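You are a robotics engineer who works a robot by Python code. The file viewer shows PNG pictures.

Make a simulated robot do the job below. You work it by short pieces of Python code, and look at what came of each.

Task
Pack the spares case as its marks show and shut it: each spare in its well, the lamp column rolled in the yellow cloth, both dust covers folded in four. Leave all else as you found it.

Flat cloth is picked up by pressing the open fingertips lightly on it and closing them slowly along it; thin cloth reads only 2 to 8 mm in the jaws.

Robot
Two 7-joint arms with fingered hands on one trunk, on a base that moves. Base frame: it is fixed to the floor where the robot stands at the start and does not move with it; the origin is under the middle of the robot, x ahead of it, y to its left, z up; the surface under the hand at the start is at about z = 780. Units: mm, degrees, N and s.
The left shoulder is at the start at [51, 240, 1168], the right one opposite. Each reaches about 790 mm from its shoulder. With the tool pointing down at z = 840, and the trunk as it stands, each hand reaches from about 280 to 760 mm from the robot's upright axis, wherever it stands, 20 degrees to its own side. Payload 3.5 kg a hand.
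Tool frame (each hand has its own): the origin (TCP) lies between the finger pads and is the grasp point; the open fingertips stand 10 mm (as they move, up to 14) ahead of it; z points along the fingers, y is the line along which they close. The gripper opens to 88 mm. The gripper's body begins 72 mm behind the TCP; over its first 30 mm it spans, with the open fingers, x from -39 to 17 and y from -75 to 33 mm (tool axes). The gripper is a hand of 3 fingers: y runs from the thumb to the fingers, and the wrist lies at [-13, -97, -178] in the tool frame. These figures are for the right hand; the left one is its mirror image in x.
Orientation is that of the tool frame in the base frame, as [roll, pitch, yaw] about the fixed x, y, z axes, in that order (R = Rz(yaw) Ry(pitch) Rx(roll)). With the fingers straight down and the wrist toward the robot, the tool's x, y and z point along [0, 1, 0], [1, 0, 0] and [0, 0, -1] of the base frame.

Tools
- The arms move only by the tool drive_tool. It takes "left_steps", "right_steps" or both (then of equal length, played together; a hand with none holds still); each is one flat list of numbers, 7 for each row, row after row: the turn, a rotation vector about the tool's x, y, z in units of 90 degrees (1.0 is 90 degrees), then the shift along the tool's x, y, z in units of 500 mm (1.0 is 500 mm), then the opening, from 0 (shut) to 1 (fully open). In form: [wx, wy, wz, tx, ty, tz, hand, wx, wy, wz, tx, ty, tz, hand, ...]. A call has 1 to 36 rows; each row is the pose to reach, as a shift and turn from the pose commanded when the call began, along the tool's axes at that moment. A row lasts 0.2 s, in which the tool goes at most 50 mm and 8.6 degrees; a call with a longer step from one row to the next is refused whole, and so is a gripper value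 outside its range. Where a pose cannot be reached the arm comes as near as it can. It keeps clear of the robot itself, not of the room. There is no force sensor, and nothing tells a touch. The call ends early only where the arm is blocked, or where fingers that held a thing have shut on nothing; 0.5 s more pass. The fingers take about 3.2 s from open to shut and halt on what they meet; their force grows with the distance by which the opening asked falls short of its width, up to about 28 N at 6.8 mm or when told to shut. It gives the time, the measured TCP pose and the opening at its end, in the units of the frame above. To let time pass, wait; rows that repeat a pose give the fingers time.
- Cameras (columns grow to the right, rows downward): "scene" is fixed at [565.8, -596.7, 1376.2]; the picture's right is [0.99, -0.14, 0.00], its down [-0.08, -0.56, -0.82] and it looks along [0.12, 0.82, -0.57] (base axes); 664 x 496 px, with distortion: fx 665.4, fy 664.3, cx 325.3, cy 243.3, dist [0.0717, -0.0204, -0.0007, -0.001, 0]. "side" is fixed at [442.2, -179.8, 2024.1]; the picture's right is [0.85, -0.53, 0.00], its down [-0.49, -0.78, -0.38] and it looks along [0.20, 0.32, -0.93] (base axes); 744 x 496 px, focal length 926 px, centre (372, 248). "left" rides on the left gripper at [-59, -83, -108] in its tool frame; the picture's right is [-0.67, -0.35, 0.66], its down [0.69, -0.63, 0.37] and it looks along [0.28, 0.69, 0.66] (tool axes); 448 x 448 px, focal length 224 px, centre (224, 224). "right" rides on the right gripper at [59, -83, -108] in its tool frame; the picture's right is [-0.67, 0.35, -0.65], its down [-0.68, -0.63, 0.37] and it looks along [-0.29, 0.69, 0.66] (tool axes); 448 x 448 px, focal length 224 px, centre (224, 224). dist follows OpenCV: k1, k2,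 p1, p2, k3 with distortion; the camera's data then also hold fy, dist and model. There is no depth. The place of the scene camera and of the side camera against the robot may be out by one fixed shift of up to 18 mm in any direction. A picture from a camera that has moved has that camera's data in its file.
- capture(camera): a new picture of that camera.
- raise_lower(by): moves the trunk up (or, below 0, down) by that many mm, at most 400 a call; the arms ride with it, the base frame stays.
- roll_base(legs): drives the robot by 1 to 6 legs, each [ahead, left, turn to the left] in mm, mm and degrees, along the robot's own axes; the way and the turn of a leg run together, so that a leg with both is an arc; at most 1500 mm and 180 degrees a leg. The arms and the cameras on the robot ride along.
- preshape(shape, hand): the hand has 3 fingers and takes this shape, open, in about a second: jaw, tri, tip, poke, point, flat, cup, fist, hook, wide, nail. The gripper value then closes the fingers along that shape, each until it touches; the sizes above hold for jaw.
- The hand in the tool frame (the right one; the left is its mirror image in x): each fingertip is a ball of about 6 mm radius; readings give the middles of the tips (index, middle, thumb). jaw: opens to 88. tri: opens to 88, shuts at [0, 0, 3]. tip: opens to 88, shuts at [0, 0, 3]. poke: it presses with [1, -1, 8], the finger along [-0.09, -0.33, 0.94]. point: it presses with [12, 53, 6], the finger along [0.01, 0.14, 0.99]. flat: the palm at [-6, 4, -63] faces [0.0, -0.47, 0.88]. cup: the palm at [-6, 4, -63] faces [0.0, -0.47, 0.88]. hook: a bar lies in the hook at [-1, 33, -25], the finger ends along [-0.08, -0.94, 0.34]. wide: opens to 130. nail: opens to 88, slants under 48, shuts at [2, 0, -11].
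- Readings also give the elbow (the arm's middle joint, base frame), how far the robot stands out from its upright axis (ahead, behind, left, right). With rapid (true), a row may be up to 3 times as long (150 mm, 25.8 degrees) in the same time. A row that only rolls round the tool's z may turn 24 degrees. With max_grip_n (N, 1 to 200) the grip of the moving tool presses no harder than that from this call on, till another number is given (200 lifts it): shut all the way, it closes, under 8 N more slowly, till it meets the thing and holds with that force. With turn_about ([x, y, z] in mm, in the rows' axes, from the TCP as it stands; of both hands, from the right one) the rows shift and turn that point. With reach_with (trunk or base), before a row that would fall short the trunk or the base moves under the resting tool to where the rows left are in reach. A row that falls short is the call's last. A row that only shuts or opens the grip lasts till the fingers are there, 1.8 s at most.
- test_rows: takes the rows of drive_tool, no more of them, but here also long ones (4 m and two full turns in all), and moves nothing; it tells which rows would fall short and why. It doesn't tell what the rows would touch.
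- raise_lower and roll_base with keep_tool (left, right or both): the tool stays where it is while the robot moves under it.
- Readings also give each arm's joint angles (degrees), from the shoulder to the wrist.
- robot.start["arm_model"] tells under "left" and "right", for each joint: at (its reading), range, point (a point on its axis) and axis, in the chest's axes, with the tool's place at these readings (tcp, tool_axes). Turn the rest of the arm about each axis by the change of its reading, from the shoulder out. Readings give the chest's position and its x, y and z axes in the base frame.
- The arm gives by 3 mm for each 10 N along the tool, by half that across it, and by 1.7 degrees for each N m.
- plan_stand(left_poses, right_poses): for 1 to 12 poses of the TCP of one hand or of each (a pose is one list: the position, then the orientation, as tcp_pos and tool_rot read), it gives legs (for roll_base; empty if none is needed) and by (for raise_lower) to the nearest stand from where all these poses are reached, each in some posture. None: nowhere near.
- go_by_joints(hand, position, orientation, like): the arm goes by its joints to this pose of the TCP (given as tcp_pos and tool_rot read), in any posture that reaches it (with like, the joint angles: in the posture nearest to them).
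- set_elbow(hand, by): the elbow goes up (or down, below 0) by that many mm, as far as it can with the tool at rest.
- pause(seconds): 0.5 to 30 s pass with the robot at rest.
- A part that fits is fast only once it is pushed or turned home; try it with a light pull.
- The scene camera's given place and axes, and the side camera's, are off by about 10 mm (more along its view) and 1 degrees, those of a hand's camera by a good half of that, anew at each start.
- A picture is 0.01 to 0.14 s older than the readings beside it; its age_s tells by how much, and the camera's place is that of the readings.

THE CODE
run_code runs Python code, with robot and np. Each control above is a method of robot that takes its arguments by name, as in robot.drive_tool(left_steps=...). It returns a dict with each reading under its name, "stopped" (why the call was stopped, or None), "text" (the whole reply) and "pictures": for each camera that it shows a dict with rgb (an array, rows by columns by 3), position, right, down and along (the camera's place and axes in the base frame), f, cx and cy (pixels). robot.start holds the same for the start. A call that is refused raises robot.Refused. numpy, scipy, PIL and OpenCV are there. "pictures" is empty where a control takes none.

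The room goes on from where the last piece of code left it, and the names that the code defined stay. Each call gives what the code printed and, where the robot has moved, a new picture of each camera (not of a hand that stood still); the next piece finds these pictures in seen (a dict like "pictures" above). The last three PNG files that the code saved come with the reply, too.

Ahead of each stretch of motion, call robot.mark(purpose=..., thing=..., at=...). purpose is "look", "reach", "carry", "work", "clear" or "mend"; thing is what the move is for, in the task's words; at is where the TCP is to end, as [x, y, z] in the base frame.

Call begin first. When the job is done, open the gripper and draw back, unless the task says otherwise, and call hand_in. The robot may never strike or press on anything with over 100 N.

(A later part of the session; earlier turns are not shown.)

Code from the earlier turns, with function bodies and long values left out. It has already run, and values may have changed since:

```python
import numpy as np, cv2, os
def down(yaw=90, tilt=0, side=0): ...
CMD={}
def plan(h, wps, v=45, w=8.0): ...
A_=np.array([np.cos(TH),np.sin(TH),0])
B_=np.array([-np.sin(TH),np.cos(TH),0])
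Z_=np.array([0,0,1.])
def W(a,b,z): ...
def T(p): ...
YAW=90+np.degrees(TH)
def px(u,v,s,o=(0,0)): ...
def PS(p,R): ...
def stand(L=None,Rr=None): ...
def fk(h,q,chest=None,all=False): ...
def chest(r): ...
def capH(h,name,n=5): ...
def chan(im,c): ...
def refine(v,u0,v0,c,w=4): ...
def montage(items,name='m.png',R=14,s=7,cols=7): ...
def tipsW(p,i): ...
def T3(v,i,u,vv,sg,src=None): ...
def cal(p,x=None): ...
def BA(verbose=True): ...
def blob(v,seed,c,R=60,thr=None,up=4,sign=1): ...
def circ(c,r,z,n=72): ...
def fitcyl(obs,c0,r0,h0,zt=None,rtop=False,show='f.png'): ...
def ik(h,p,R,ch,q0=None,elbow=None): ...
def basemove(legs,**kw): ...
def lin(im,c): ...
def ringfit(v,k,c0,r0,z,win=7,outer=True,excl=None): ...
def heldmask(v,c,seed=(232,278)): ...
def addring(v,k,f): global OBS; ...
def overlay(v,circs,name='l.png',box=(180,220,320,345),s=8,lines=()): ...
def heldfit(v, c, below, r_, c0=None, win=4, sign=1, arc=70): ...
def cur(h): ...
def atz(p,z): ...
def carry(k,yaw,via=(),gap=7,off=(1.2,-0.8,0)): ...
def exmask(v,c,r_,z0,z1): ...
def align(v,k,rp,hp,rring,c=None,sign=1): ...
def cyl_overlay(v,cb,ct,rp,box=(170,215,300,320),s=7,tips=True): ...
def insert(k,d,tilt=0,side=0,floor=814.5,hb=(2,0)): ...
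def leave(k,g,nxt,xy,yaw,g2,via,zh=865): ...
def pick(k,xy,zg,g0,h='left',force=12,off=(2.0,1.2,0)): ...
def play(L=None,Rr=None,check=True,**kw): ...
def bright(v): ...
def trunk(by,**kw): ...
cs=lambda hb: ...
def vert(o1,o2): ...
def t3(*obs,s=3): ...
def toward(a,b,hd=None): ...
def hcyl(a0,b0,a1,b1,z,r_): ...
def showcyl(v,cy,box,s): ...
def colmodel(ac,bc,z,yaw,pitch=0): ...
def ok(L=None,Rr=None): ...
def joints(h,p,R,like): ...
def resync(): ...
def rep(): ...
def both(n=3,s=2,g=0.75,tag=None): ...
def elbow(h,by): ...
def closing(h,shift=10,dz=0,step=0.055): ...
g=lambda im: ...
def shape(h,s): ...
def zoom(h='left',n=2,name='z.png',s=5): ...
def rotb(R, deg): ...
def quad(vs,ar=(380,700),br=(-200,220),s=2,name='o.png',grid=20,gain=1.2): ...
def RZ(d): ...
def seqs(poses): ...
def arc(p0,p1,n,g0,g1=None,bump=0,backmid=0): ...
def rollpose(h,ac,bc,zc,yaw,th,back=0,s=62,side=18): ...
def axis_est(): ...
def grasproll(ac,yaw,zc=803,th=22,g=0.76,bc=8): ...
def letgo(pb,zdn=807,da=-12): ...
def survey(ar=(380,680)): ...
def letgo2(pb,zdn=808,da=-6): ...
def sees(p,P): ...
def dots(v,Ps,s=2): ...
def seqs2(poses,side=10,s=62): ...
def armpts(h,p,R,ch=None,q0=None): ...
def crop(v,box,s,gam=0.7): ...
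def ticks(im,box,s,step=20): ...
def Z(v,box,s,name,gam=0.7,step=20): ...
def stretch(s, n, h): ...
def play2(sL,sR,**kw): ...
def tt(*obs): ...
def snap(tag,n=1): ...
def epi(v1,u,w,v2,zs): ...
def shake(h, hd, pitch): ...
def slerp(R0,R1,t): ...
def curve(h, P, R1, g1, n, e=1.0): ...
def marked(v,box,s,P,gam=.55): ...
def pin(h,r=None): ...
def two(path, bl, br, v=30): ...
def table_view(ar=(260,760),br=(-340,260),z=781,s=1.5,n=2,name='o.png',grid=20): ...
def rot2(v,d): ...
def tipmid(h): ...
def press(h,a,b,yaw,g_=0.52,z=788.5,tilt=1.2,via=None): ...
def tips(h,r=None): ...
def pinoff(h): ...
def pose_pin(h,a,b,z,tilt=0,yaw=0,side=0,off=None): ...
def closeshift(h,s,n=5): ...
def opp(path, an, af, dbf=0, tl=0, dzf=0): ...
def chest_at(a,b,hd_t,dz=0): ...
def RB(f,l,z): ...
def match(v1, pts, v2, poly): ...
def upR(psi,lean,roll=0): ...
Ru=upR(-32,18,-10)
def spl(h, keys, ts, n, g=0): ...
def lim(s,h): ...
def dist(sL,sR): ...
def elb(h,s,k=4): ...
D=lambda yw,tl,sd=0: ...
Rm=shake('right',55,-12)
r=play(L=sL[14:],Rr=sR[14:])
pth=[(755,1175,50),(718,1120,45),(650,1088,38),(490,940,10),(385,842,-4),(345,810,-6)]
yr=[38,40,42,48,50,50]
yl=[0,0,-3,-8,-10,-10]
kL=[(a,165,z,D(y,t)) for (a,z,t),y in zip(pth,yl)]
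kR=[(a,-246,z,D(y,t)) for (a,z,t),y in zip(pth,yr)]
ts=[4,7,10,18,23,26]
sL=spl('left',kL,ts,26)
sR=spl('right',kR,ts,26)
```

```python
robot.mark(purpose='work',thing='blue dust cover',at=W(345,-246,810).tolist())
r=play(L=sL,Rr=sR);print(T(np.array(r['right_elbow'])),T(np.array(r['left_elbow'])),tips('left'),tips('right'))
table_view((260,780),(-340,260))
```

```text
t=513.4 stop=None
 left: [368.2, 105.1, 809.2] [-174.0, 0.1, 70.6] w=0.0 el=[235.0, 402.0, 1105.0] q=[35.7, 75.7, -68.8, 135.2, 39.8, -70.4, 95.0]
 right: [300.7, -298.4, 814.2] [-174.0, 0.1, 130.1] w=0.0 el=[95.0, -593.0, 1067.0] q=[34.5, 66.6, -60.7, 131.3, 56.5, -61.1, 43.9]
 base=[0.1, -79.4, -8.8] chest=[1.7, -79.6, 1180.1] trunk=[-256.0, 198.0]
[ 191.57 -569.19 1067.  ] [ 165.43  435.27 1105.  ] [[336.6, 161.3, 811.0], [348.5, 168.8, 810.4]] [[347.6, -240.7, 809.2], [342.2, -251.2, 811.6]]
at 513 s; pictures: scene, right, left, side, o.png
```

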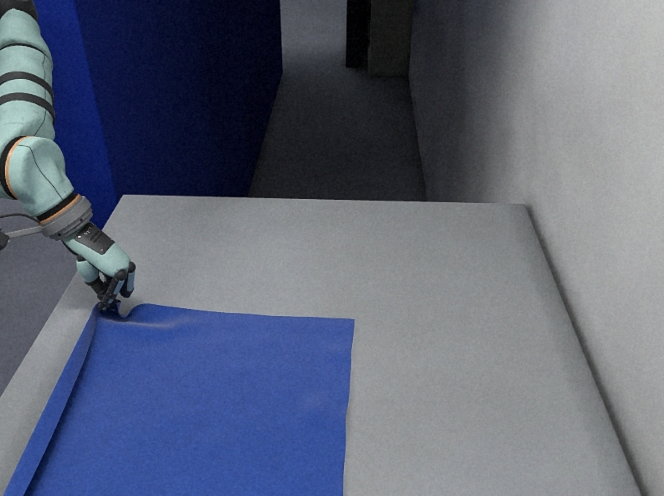

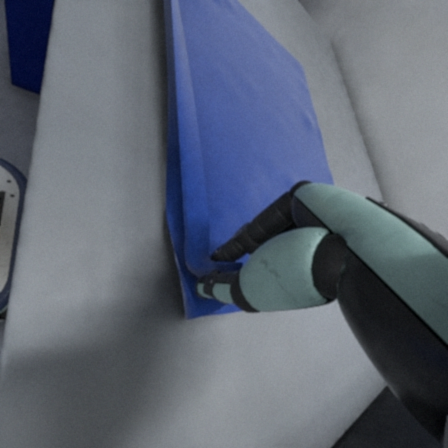

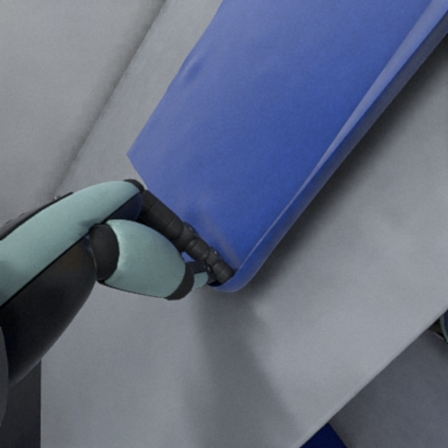

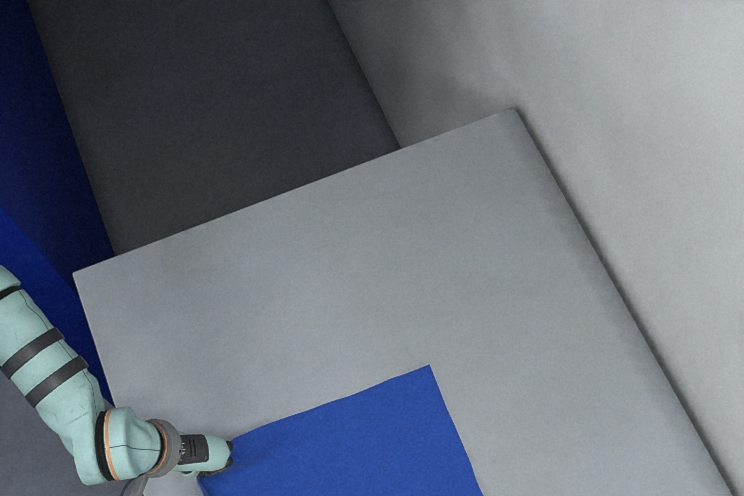

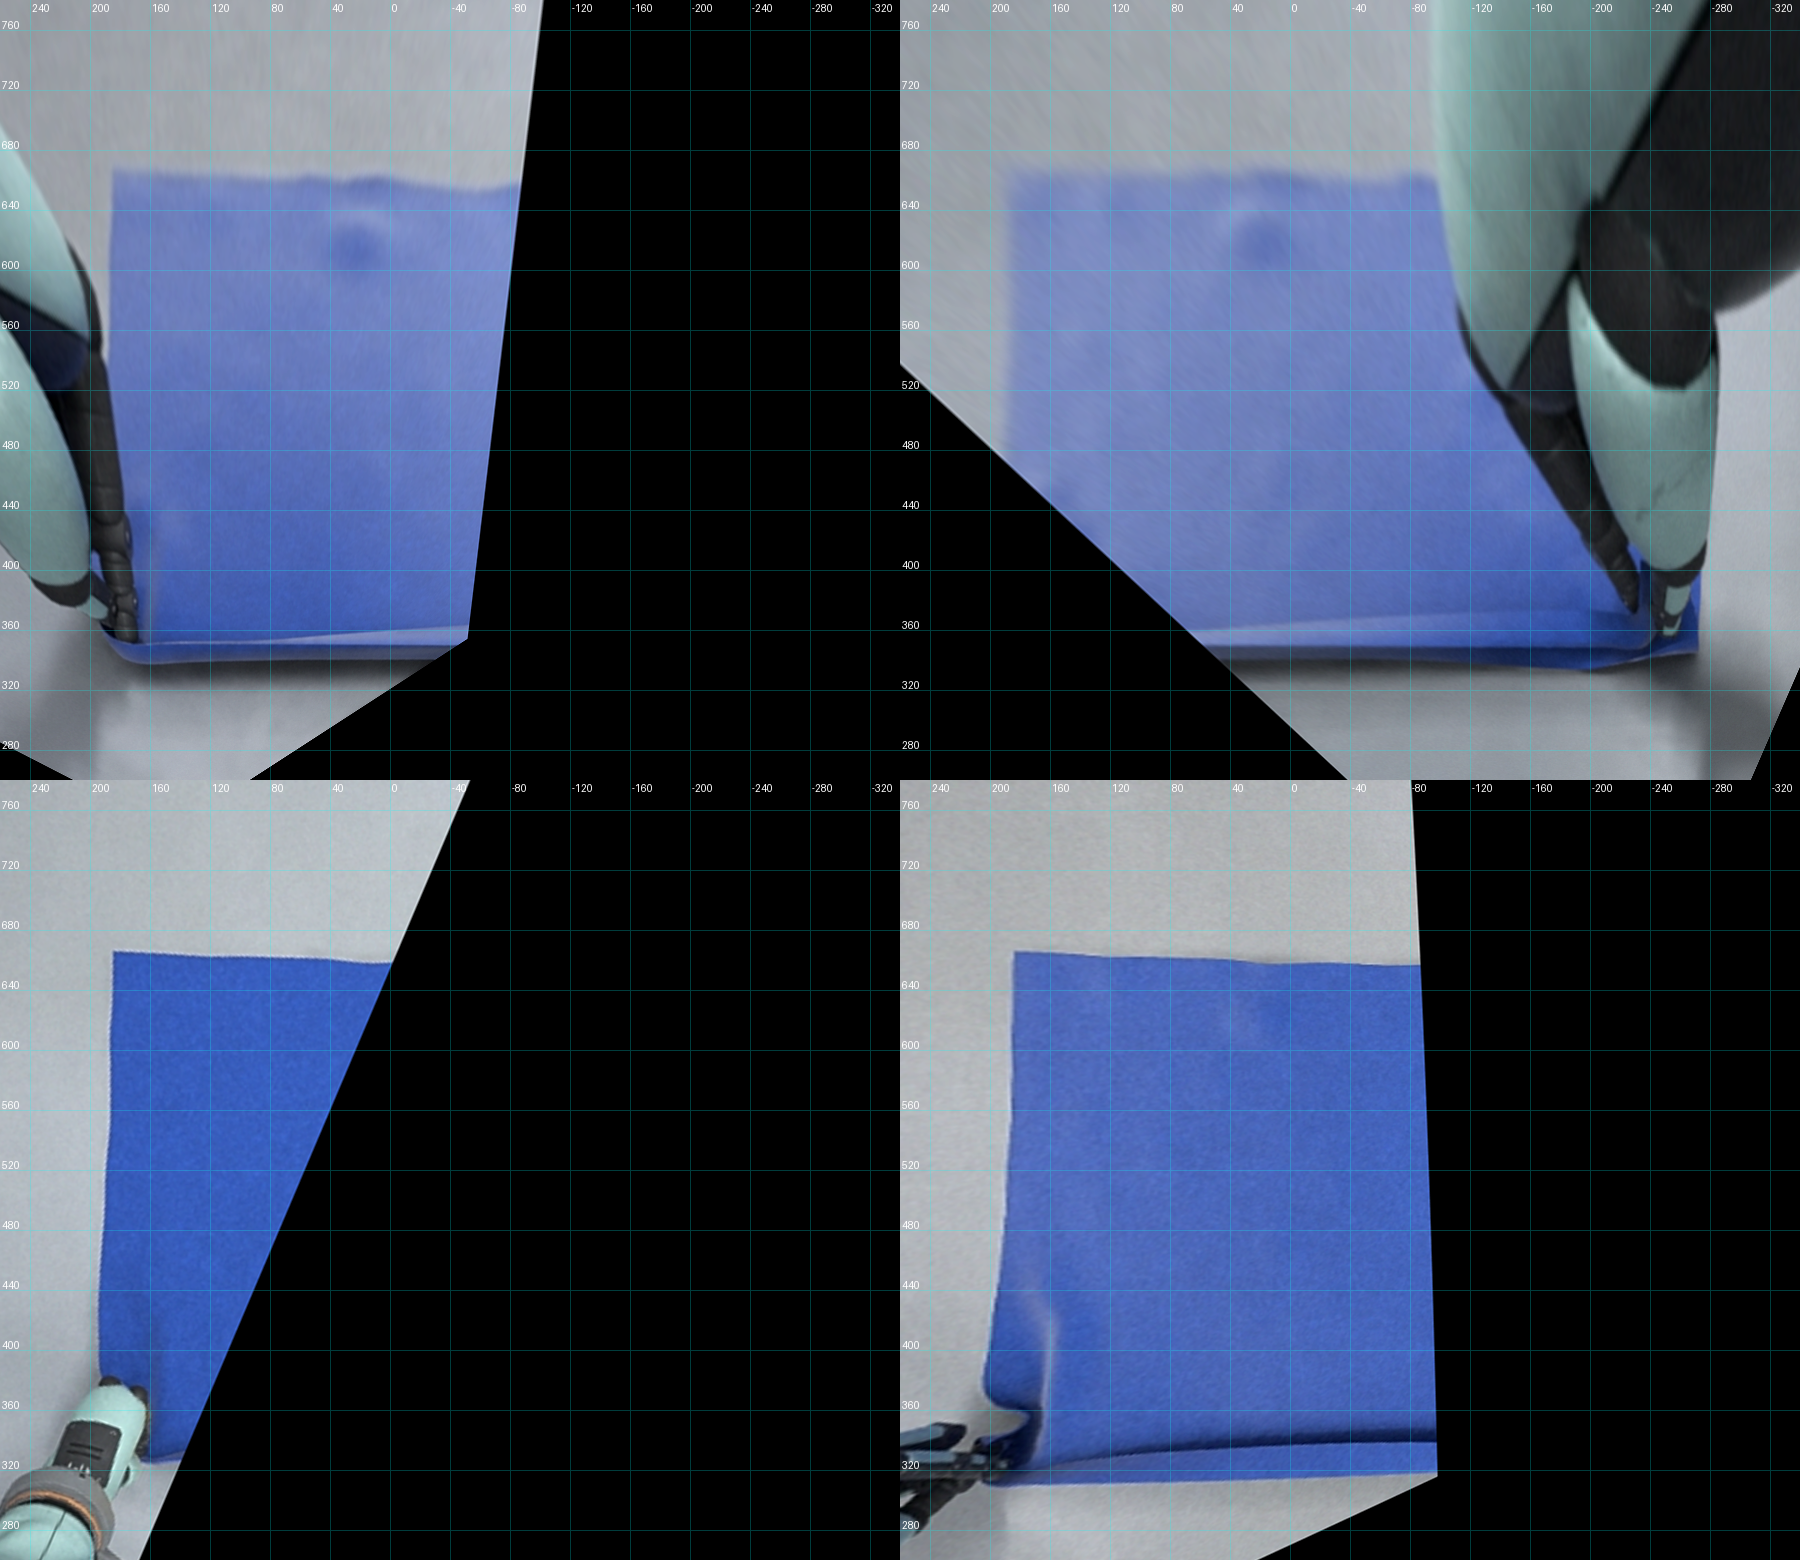

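```python
kL=[(312,163,803,D(-12,24))];kR=[(314,-243,803,D(35,24))]
sL=spl('left',kL,[5],5);sR=spl('right',kR,[5],5)
print(lim(sL,'left'),lim(sR,'right'),dist(sL,sR),ok(sL,sR));elb('right',sR);elb('left',sL,8)
```

```text
(np.float64(6.6), np.float64(6.0)) (np.float64(6.8), np.float64(6.7)) [410, 409, 408, 407, 406] True
right 3 [ -1.  62. -43. 135.  10. -38.  52.] 0.0 [  55. -575. 1016.] [ 211. -343.  948.]
right 4 [-11.  56. -37. 134.  -2. -30.  51.] 0.0 [  10. -560. 1000.] [ 189. -346.  930.]
left 4 [  9.  74. -67. 135. -27. -64. 118.] 0.0 [  78.  444. 1069.] [161. 208. 926.]
at 513 s; pictures: scene, side
```

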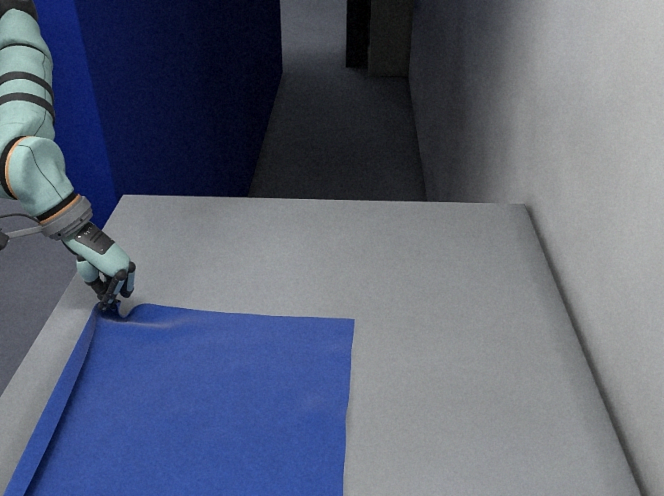

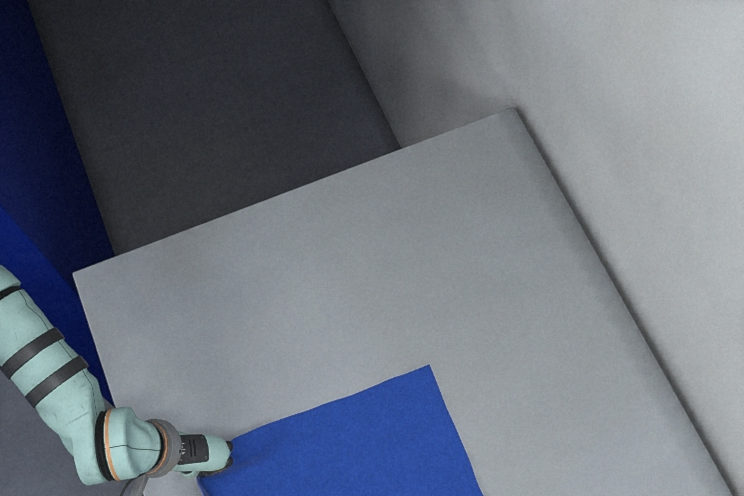

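```python
r=play(L=sL,Rr=sR);print(T(np.array(r['right_elbow'])),T(np.array(r['left_elbow'])),tips('left'),tips('right'))
k=both(3)
```

```text
t=515.1 stop=None
 left: [337.9, 109.4, 802.2] [156.1, -0.2, 68.7] w=0.0 el=[147.0, 425.0, 1069.0] q=[7.7, 74.0, -66.5, 135.4, -27.0, -63.7, 117.6]
 right: [268.5, -291.3, 807.0] [156.1, 0.1, 115.4] w=0.0 el=[-78.0, -558.0, 1005.0] q=[-10.1, 57.6, -38.8, 134.0, -4.8, -31.0, 55.6]
 base=[0.1, -79.4, -8.8] chest=[0.8, -79.5, 1180.7] trunk=[-256.0, 198.0]
[  15.17 -563.22 1005.  ] [  74.84  443.43 1069.  ] [[304.4, 161.8, 800.0], [318.4, 168.2, 804.2]] [[317.2, -238.5, 804.8], [311.9, -248.1, 801.7]]
views 156
at 515 s; pictures: scene, right, left, side, lr.png
```

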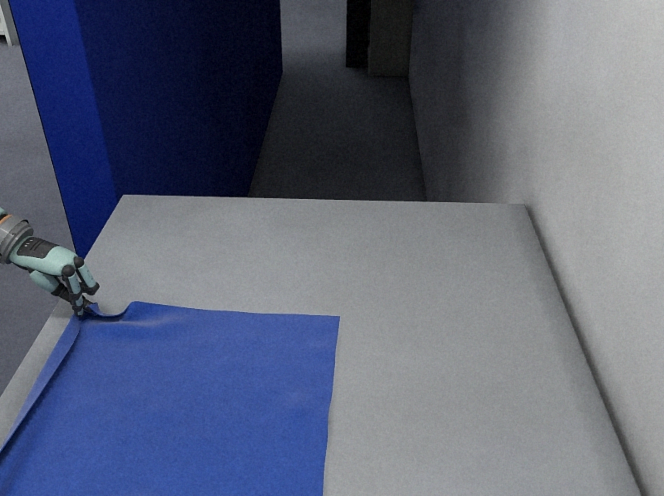

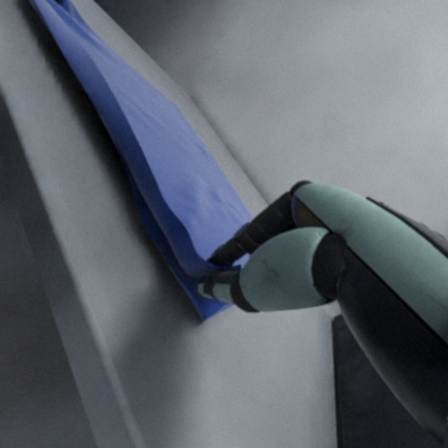

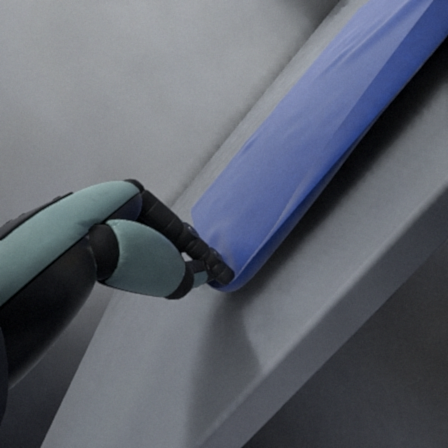

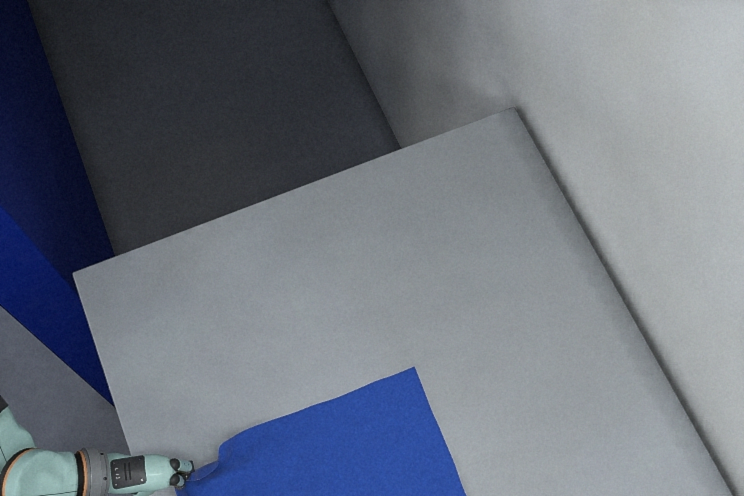

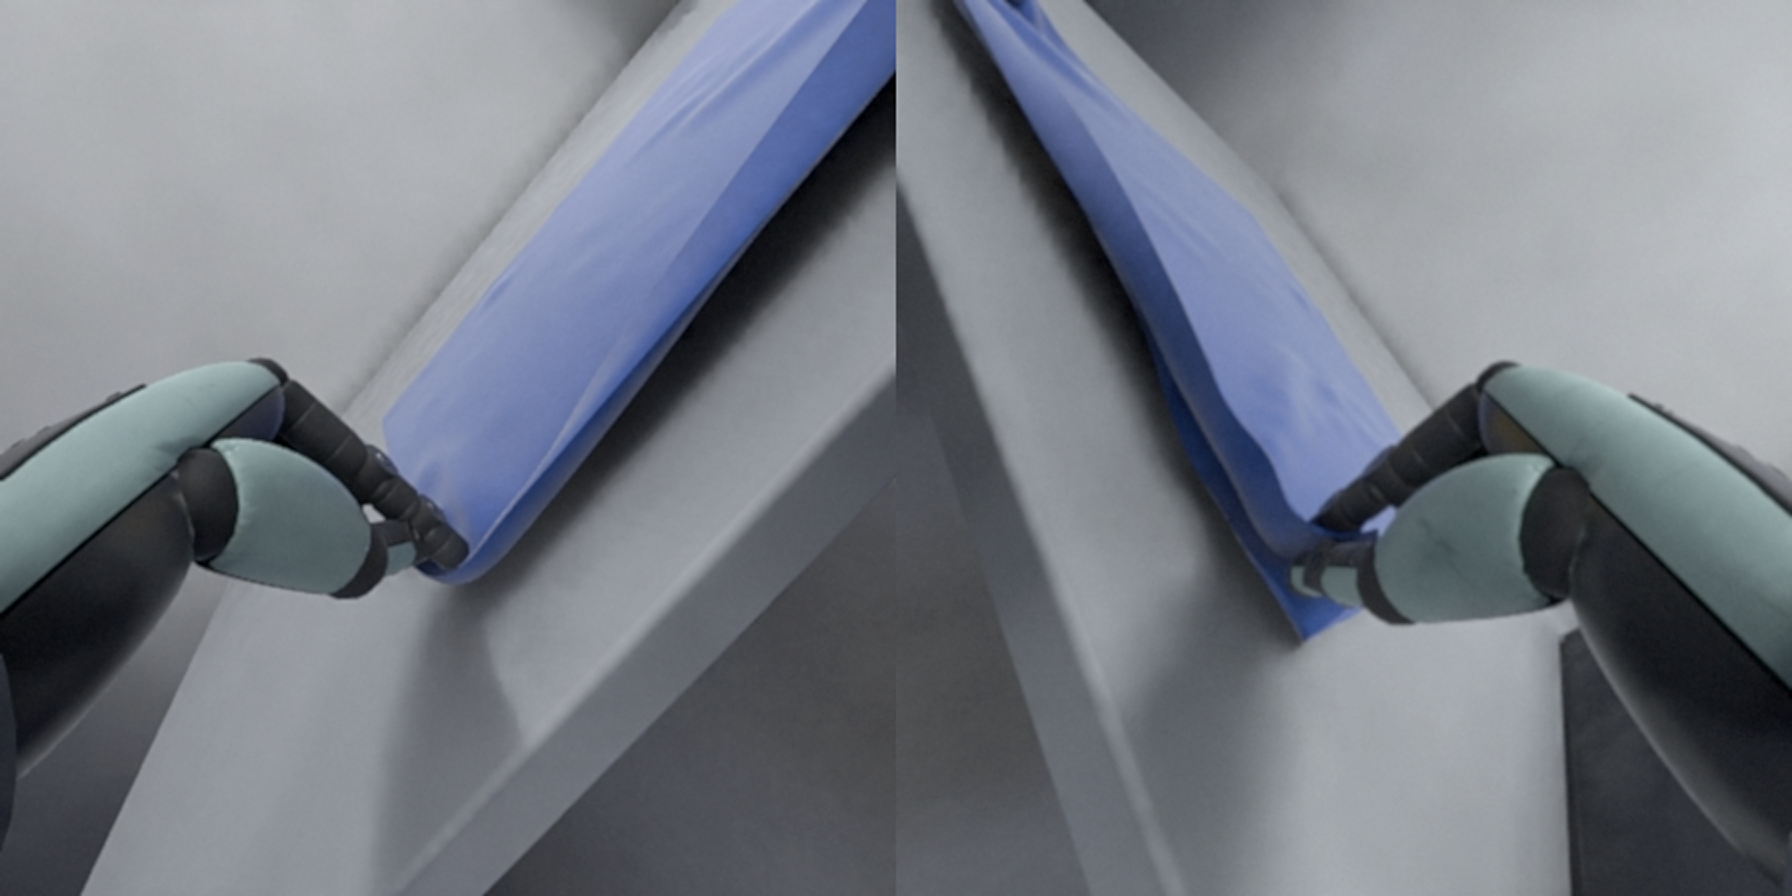

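```python
robot.mark(purpose='clear',thing='blue dust cover',at=W(400,-246,900).tolist())
r=play(L=plan('left',[(None,None,0.3)]),Rr=plan('right',[(None,None,0.3)]))
k=both(2)
print(tips('left'),tips('right'))
```

```text
t=516.4 stop=None
 left: [337.7, 109.5, 802.4] [156.2, -0.2, 68.6] w=29.7 el=[147.0, 425.0, 1069.0] q=[7.7, 74.0, -66.5, 135.5, -26.9, -63.6, 117.6]
 right: [269.0, -291.5, 806.6] [156.1, 0.1, 115.4] w=27.2 el=[-78.0, -558.0, 1004.0] q=[-10.0, 57.5, -38.8, 133.8, -4.7, -31.0, 55.5]
 base=[0.1, -79.4, -8.8] chest=[0.3, -79.4, 1180.7] trunk=[-256.0, 198.0]
views 157
[[334.0, 159.8, 807.5], [296.8, 167.2, 791.3]] [[328.3, -232.1, 810.6], [299.1, -251.4, 796.9]]
at 516 s; pictures: scene, right, left, side, lr.png
```

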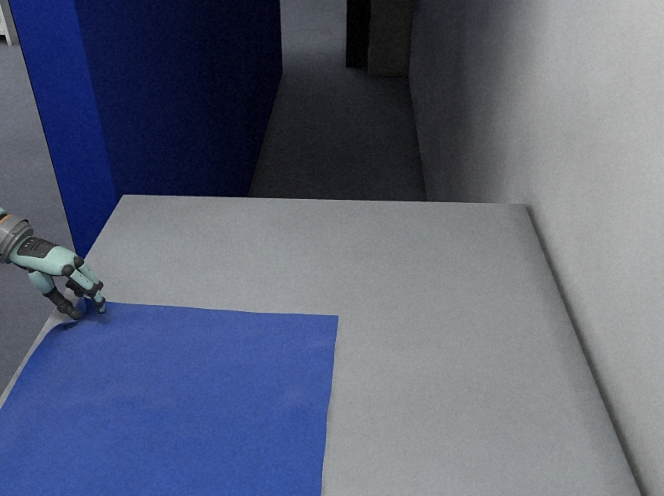

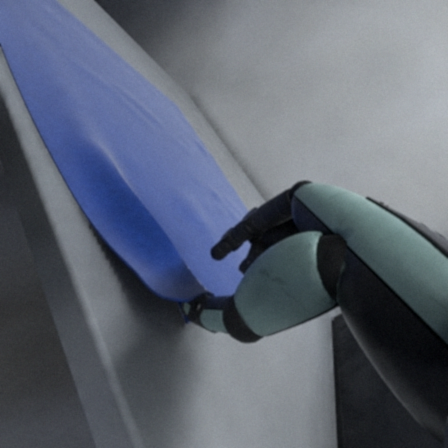

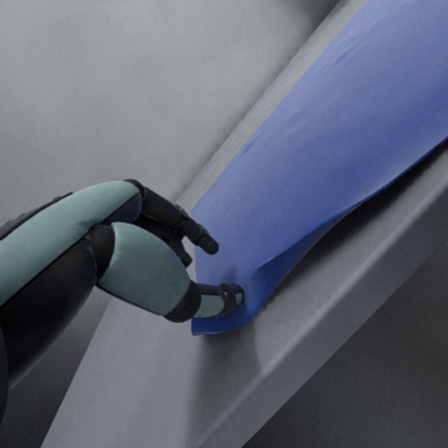

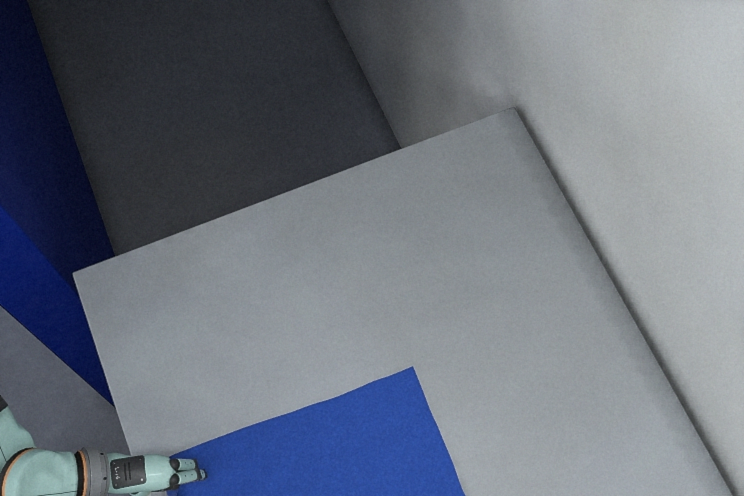

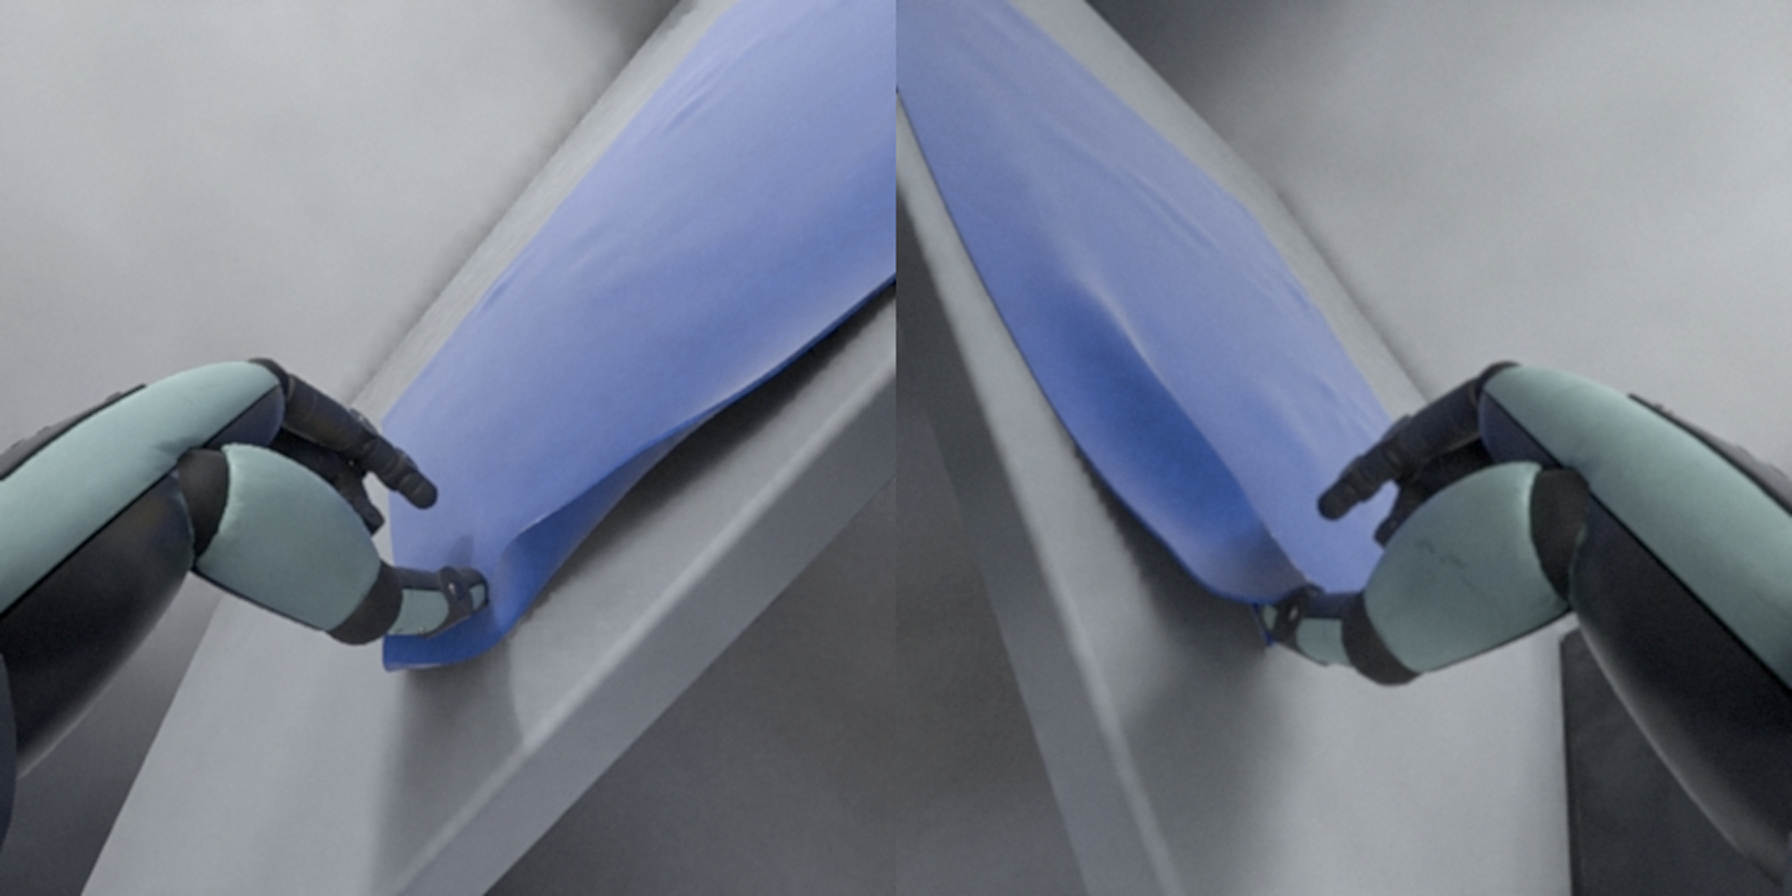

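```python
pl,Rl,_=CMD['left'];pr,Rr_,_=CMD['right']
sL=plan('left',[(pl+Z_*25+B_*4,None,0.34,13)]);sR=plan('right',[(pr+Z_*25-A_*6-B_*10,None,0.34,13)])
svl,svr=list(CMD['left']),list(CMD['right']);CMD['left']=list(sL[-1]);CMD['right']=list(sR[-1])
sL+=curve('left',[W(330,170,905),W(455,168,900)],D(0,1.2),0.52,8);sR+=curve('right',[W(330,-262,905),W(455,-258,900)],D(0,1.2),0.52,8)
CMD['left'],CMD['right']=svl,svr
print(lim(sL,'left'),lim(sR,'right'),ok(sL,sR))
robot.mark(purpose='reach',thing='blue dust cover',at=W(455,-258,789).tolist())
r=play(L=sL,Rr=sR);print(T(np.array(r['right_elbow'])),T(np.array(r['left_elbow'])))
table_view((240,700),(-340,260),z=780.5,n=4)
```

```text
(np.float64(29.5), np.float64(3.2)) (np.float64(29.7), np.float64(5.2)) left hand would fall short: row 4, 5, 6 (row 4: joint 4 at its end (1 is at the shoulder); short by 14.0 mm and 3.0 degrees; another posture of the arm reaches the last pose; with reach_with the robot looks for a place from which  | right hand would fall short: row 5, 6, 7, 8 (row 5: joint 4 at its end (1 is at the shoulder); short by 8.0 mm and 2.0 degrees; another posture of the arm reaches the last pose; with reach_with the robot looks for a place from whi
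Traceback (most recent call last):
  File "code200", line 9, in <module>
    r=play(L=sL,Rr=sR);print(T(np.array(r['right_elbow'])),T(np.array(r['left_elbow'])))
  File "code37", line 11, in play
    if 'every row is in reach' not in t: raise RuntimeError(t)
                                         ^^^^^^^^^^^^^^^^^^^^^
RuntimeError: left hand would fall short: row 4, 5, 6 (row 4: joint 4 at its end (1 is at the shoulder); short by 14.0 mm and 3.0 degrees; another posture of the arm reaches the last pose; with reach_with the robot looks for a place from which the rows are in reach)
right hand would fall short: row 5, 6, 7, 8 (row 5: joint 4 at its end (1 is at the shoulder); short by 8.0 mm and 2.0 degrees; another posture of the arm reaches the last pose; with reach_with the robot looks for a place from which the rows are in reach)
left fingertips at the last pose, as now bent (base frame): [[496.0, 88.0, 896.0], [473.0, 99.0, 939.0], [455.0, 95.0, 896.0]]
right fingertips at the last pose, as now bent (base frame): [[425.0, -332.0, 896.0], [401.0, -336.0, 940.0], [387.0, -326.0, 898.0]]
at 516 s; pictures: scene, side
```

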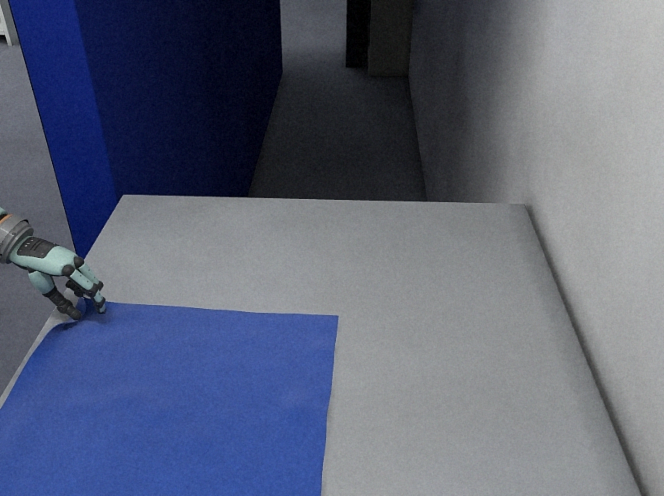

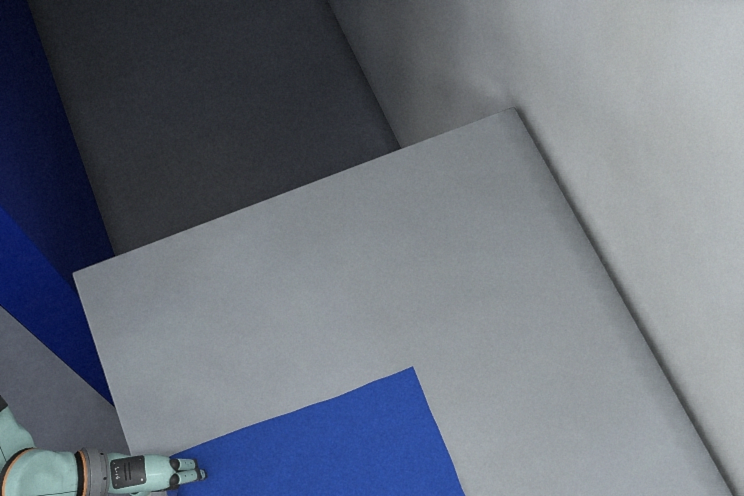

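```python
sL=plan('left',[(pl+Z_*24+B_*4,D(-11,20),0.34,12)]);sR=plan('right',[(pr+Z_*24-A_*4-B_*10,D(33,20),0.34,12)])
svl,svr=list(CMD['left']),list(CMD['right']);CMD['left']=list(sL[-1]);CMD['right']=list(sR[-1])
sL+=curve('left',[W(335,170,848),W(368,168,850)],D(-4,-2),0.45,4);sR+=curve('right',[W(335,-258,848),W(368,-258,850)],D(14,-2),0.45,4)
CMD['left'],CMD['right']=svl,svr
print(lim(sL,'left'),lim(sR,'right'),ok(sL,sR))
r=play(L=sL,Rr=sR);print(T(np.array(r['right_elbow'])),T(np.array(r['left_elbow'])))
table_view((240,700),(-340,260),z=780.5,n=4)
```

```text
(np.float64(15.8), np.float64(5.8)) (np.float64(16.2), np.float64(7.2)) True
t=518.9 stop=None
 left: [391.5, 105.5, 848.0] [-178.1, 0.2, 76.6] w=39.2 el=[231.0, 406.0, 1110.0] q=[33.8, 76.6, -60.0, 138.3, 44.1, -77.5, 100.1]
 right: [321.9, -315.2, 849.0] [-178.0, -0.1, 94.5] w=38.1 el=[48.0, -553.0, 985.0] q=[16.6, 51.5, -36.7, 137.5, 50.4, -95.8, 78.1]
 base=[0.1, -79.4, -8.8] chest=[1.8, -79.5, 1180.7] trunk=[-256.0, 198.0]
[ 138.61 -537.49  985.  ] [ 160.82  438.56 1110.  ]
at 519 s; pictures: scene, right, left, side, o.png
```

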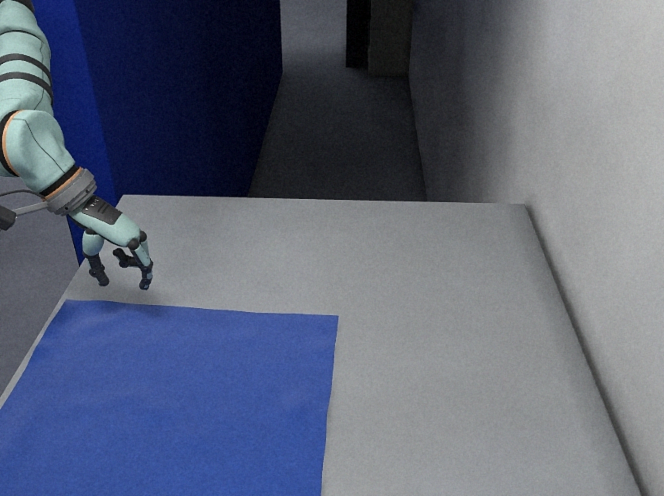

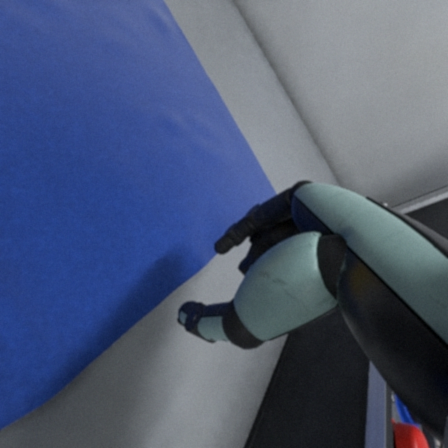

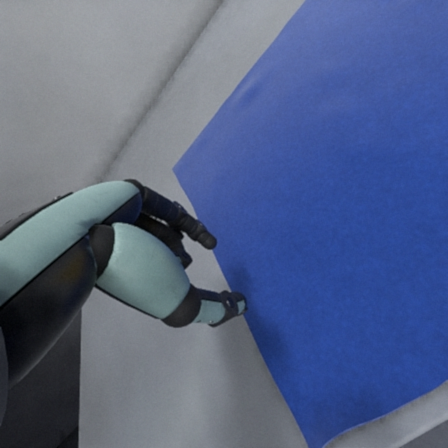

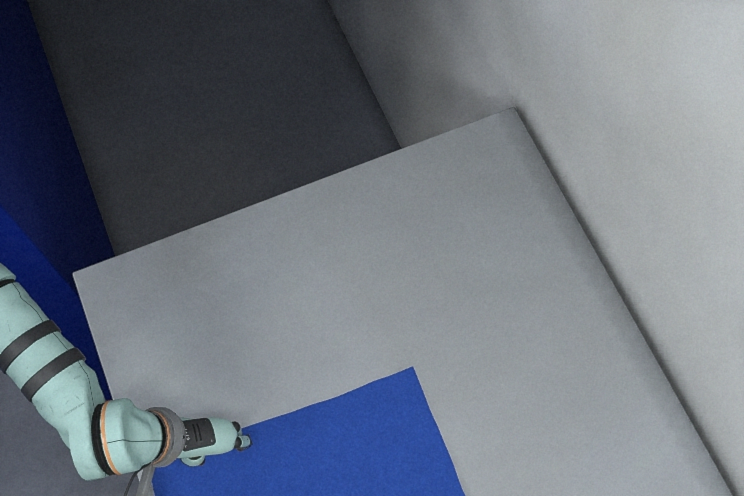

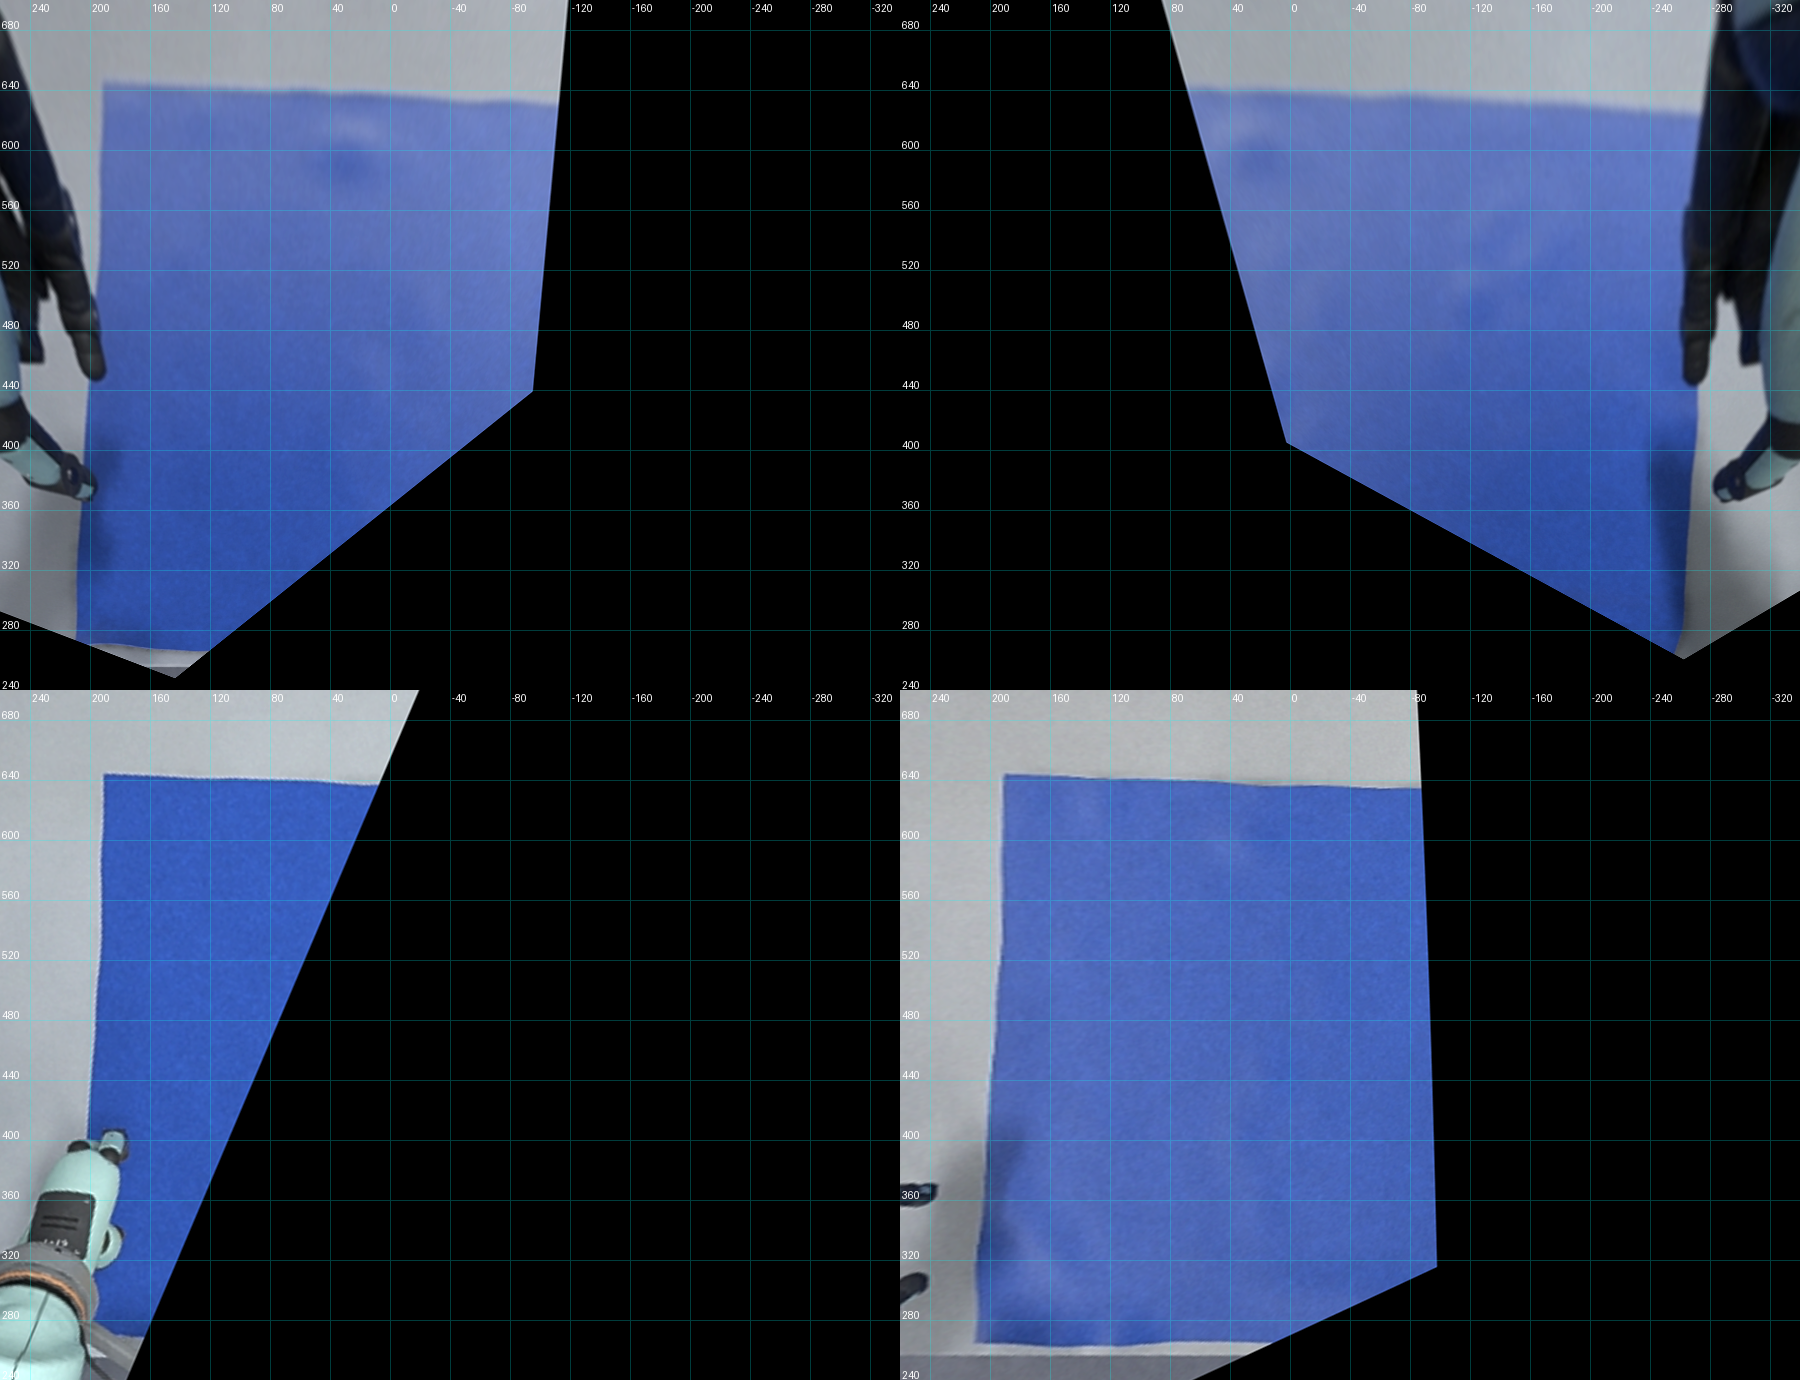

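```python
def press2(h,a,b,yaw,ctrl,n,g_=0.52,z=788.5,tilt=1.2):
    R=down(YAW+yaw,tilt);p=W(a,b,z)-R@tipmid(h)
    s=curve(h,ctrl+[p+Z_*45,p+Z_*20],R,g_,n,e=1.2);sv=list(CMD[h]);CMD[h]=list(s[-1]);s+=plan(h,[(p+Z_*7,R,g_,15),(p,R,g_,4)]);CMD[h]=sv;return s
sL=press2('left',454.3,177,-2.6,[],5);sR=press2('right',435.8,-249,-2.6,[],5)
print(lim(sL,'left'),lim(sR,'right'),ok(sL,sR));elb('right',sR)
r=play(L=sL,Rr=sR);print(T(np.array(r['right_elbow'])),T(np.array(r['left_elbow'])),tips('left'),tips('right'))
k=both(3)
```

```text
(np.float64(32.3), np.float64(0.8)) (np.float64(25.9), np.float64(4.1)) True
right 3 [  21.   39.  -39.  123.   39. -100.   88.] 0.0 [ 164. -486.  948.] [ 333. -258.  994.]
right 7 [ 20.  39. -41. 118.  34. -93.  87.] 0.0 [ 160. -483.  944.] [ 335. -257.  964.]
t=520.9 stop=None
 left: [478.2, 100.1, 790.5] [178.8, 0.0, 77.7] w=44.2 el=[257.0, 373.0, 1067.0] q=[37.0, 65.2, -62.0, 115.1, 37.4, -64.7, 90.3]
 right: [390.4, -317.2, 790.6] [179.0, 0.0, 77.7] w=45.1 el=[79.0, -503.0, 945.0] q=[20.6, 38.7, -41.1, 118.1, 34.6, -94.4, 87.7]
 base=[0.1, -79.4, -8.8] chest=[-0.1, -79.4, 1181.3] trunk=[-256.0, 198.0]
[ 160.94 -483.06  945.  ] [ 191.91  410.3  1067.  ] [[483.1, 176.3, 787.8], [426.1, 180.4, 788.1]] [[465.8, -250.8, 787.3], [407.8, -247.9, 787.3]]
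views 158
at 521 s; pictures: scene, right, left, side, lr.png
```

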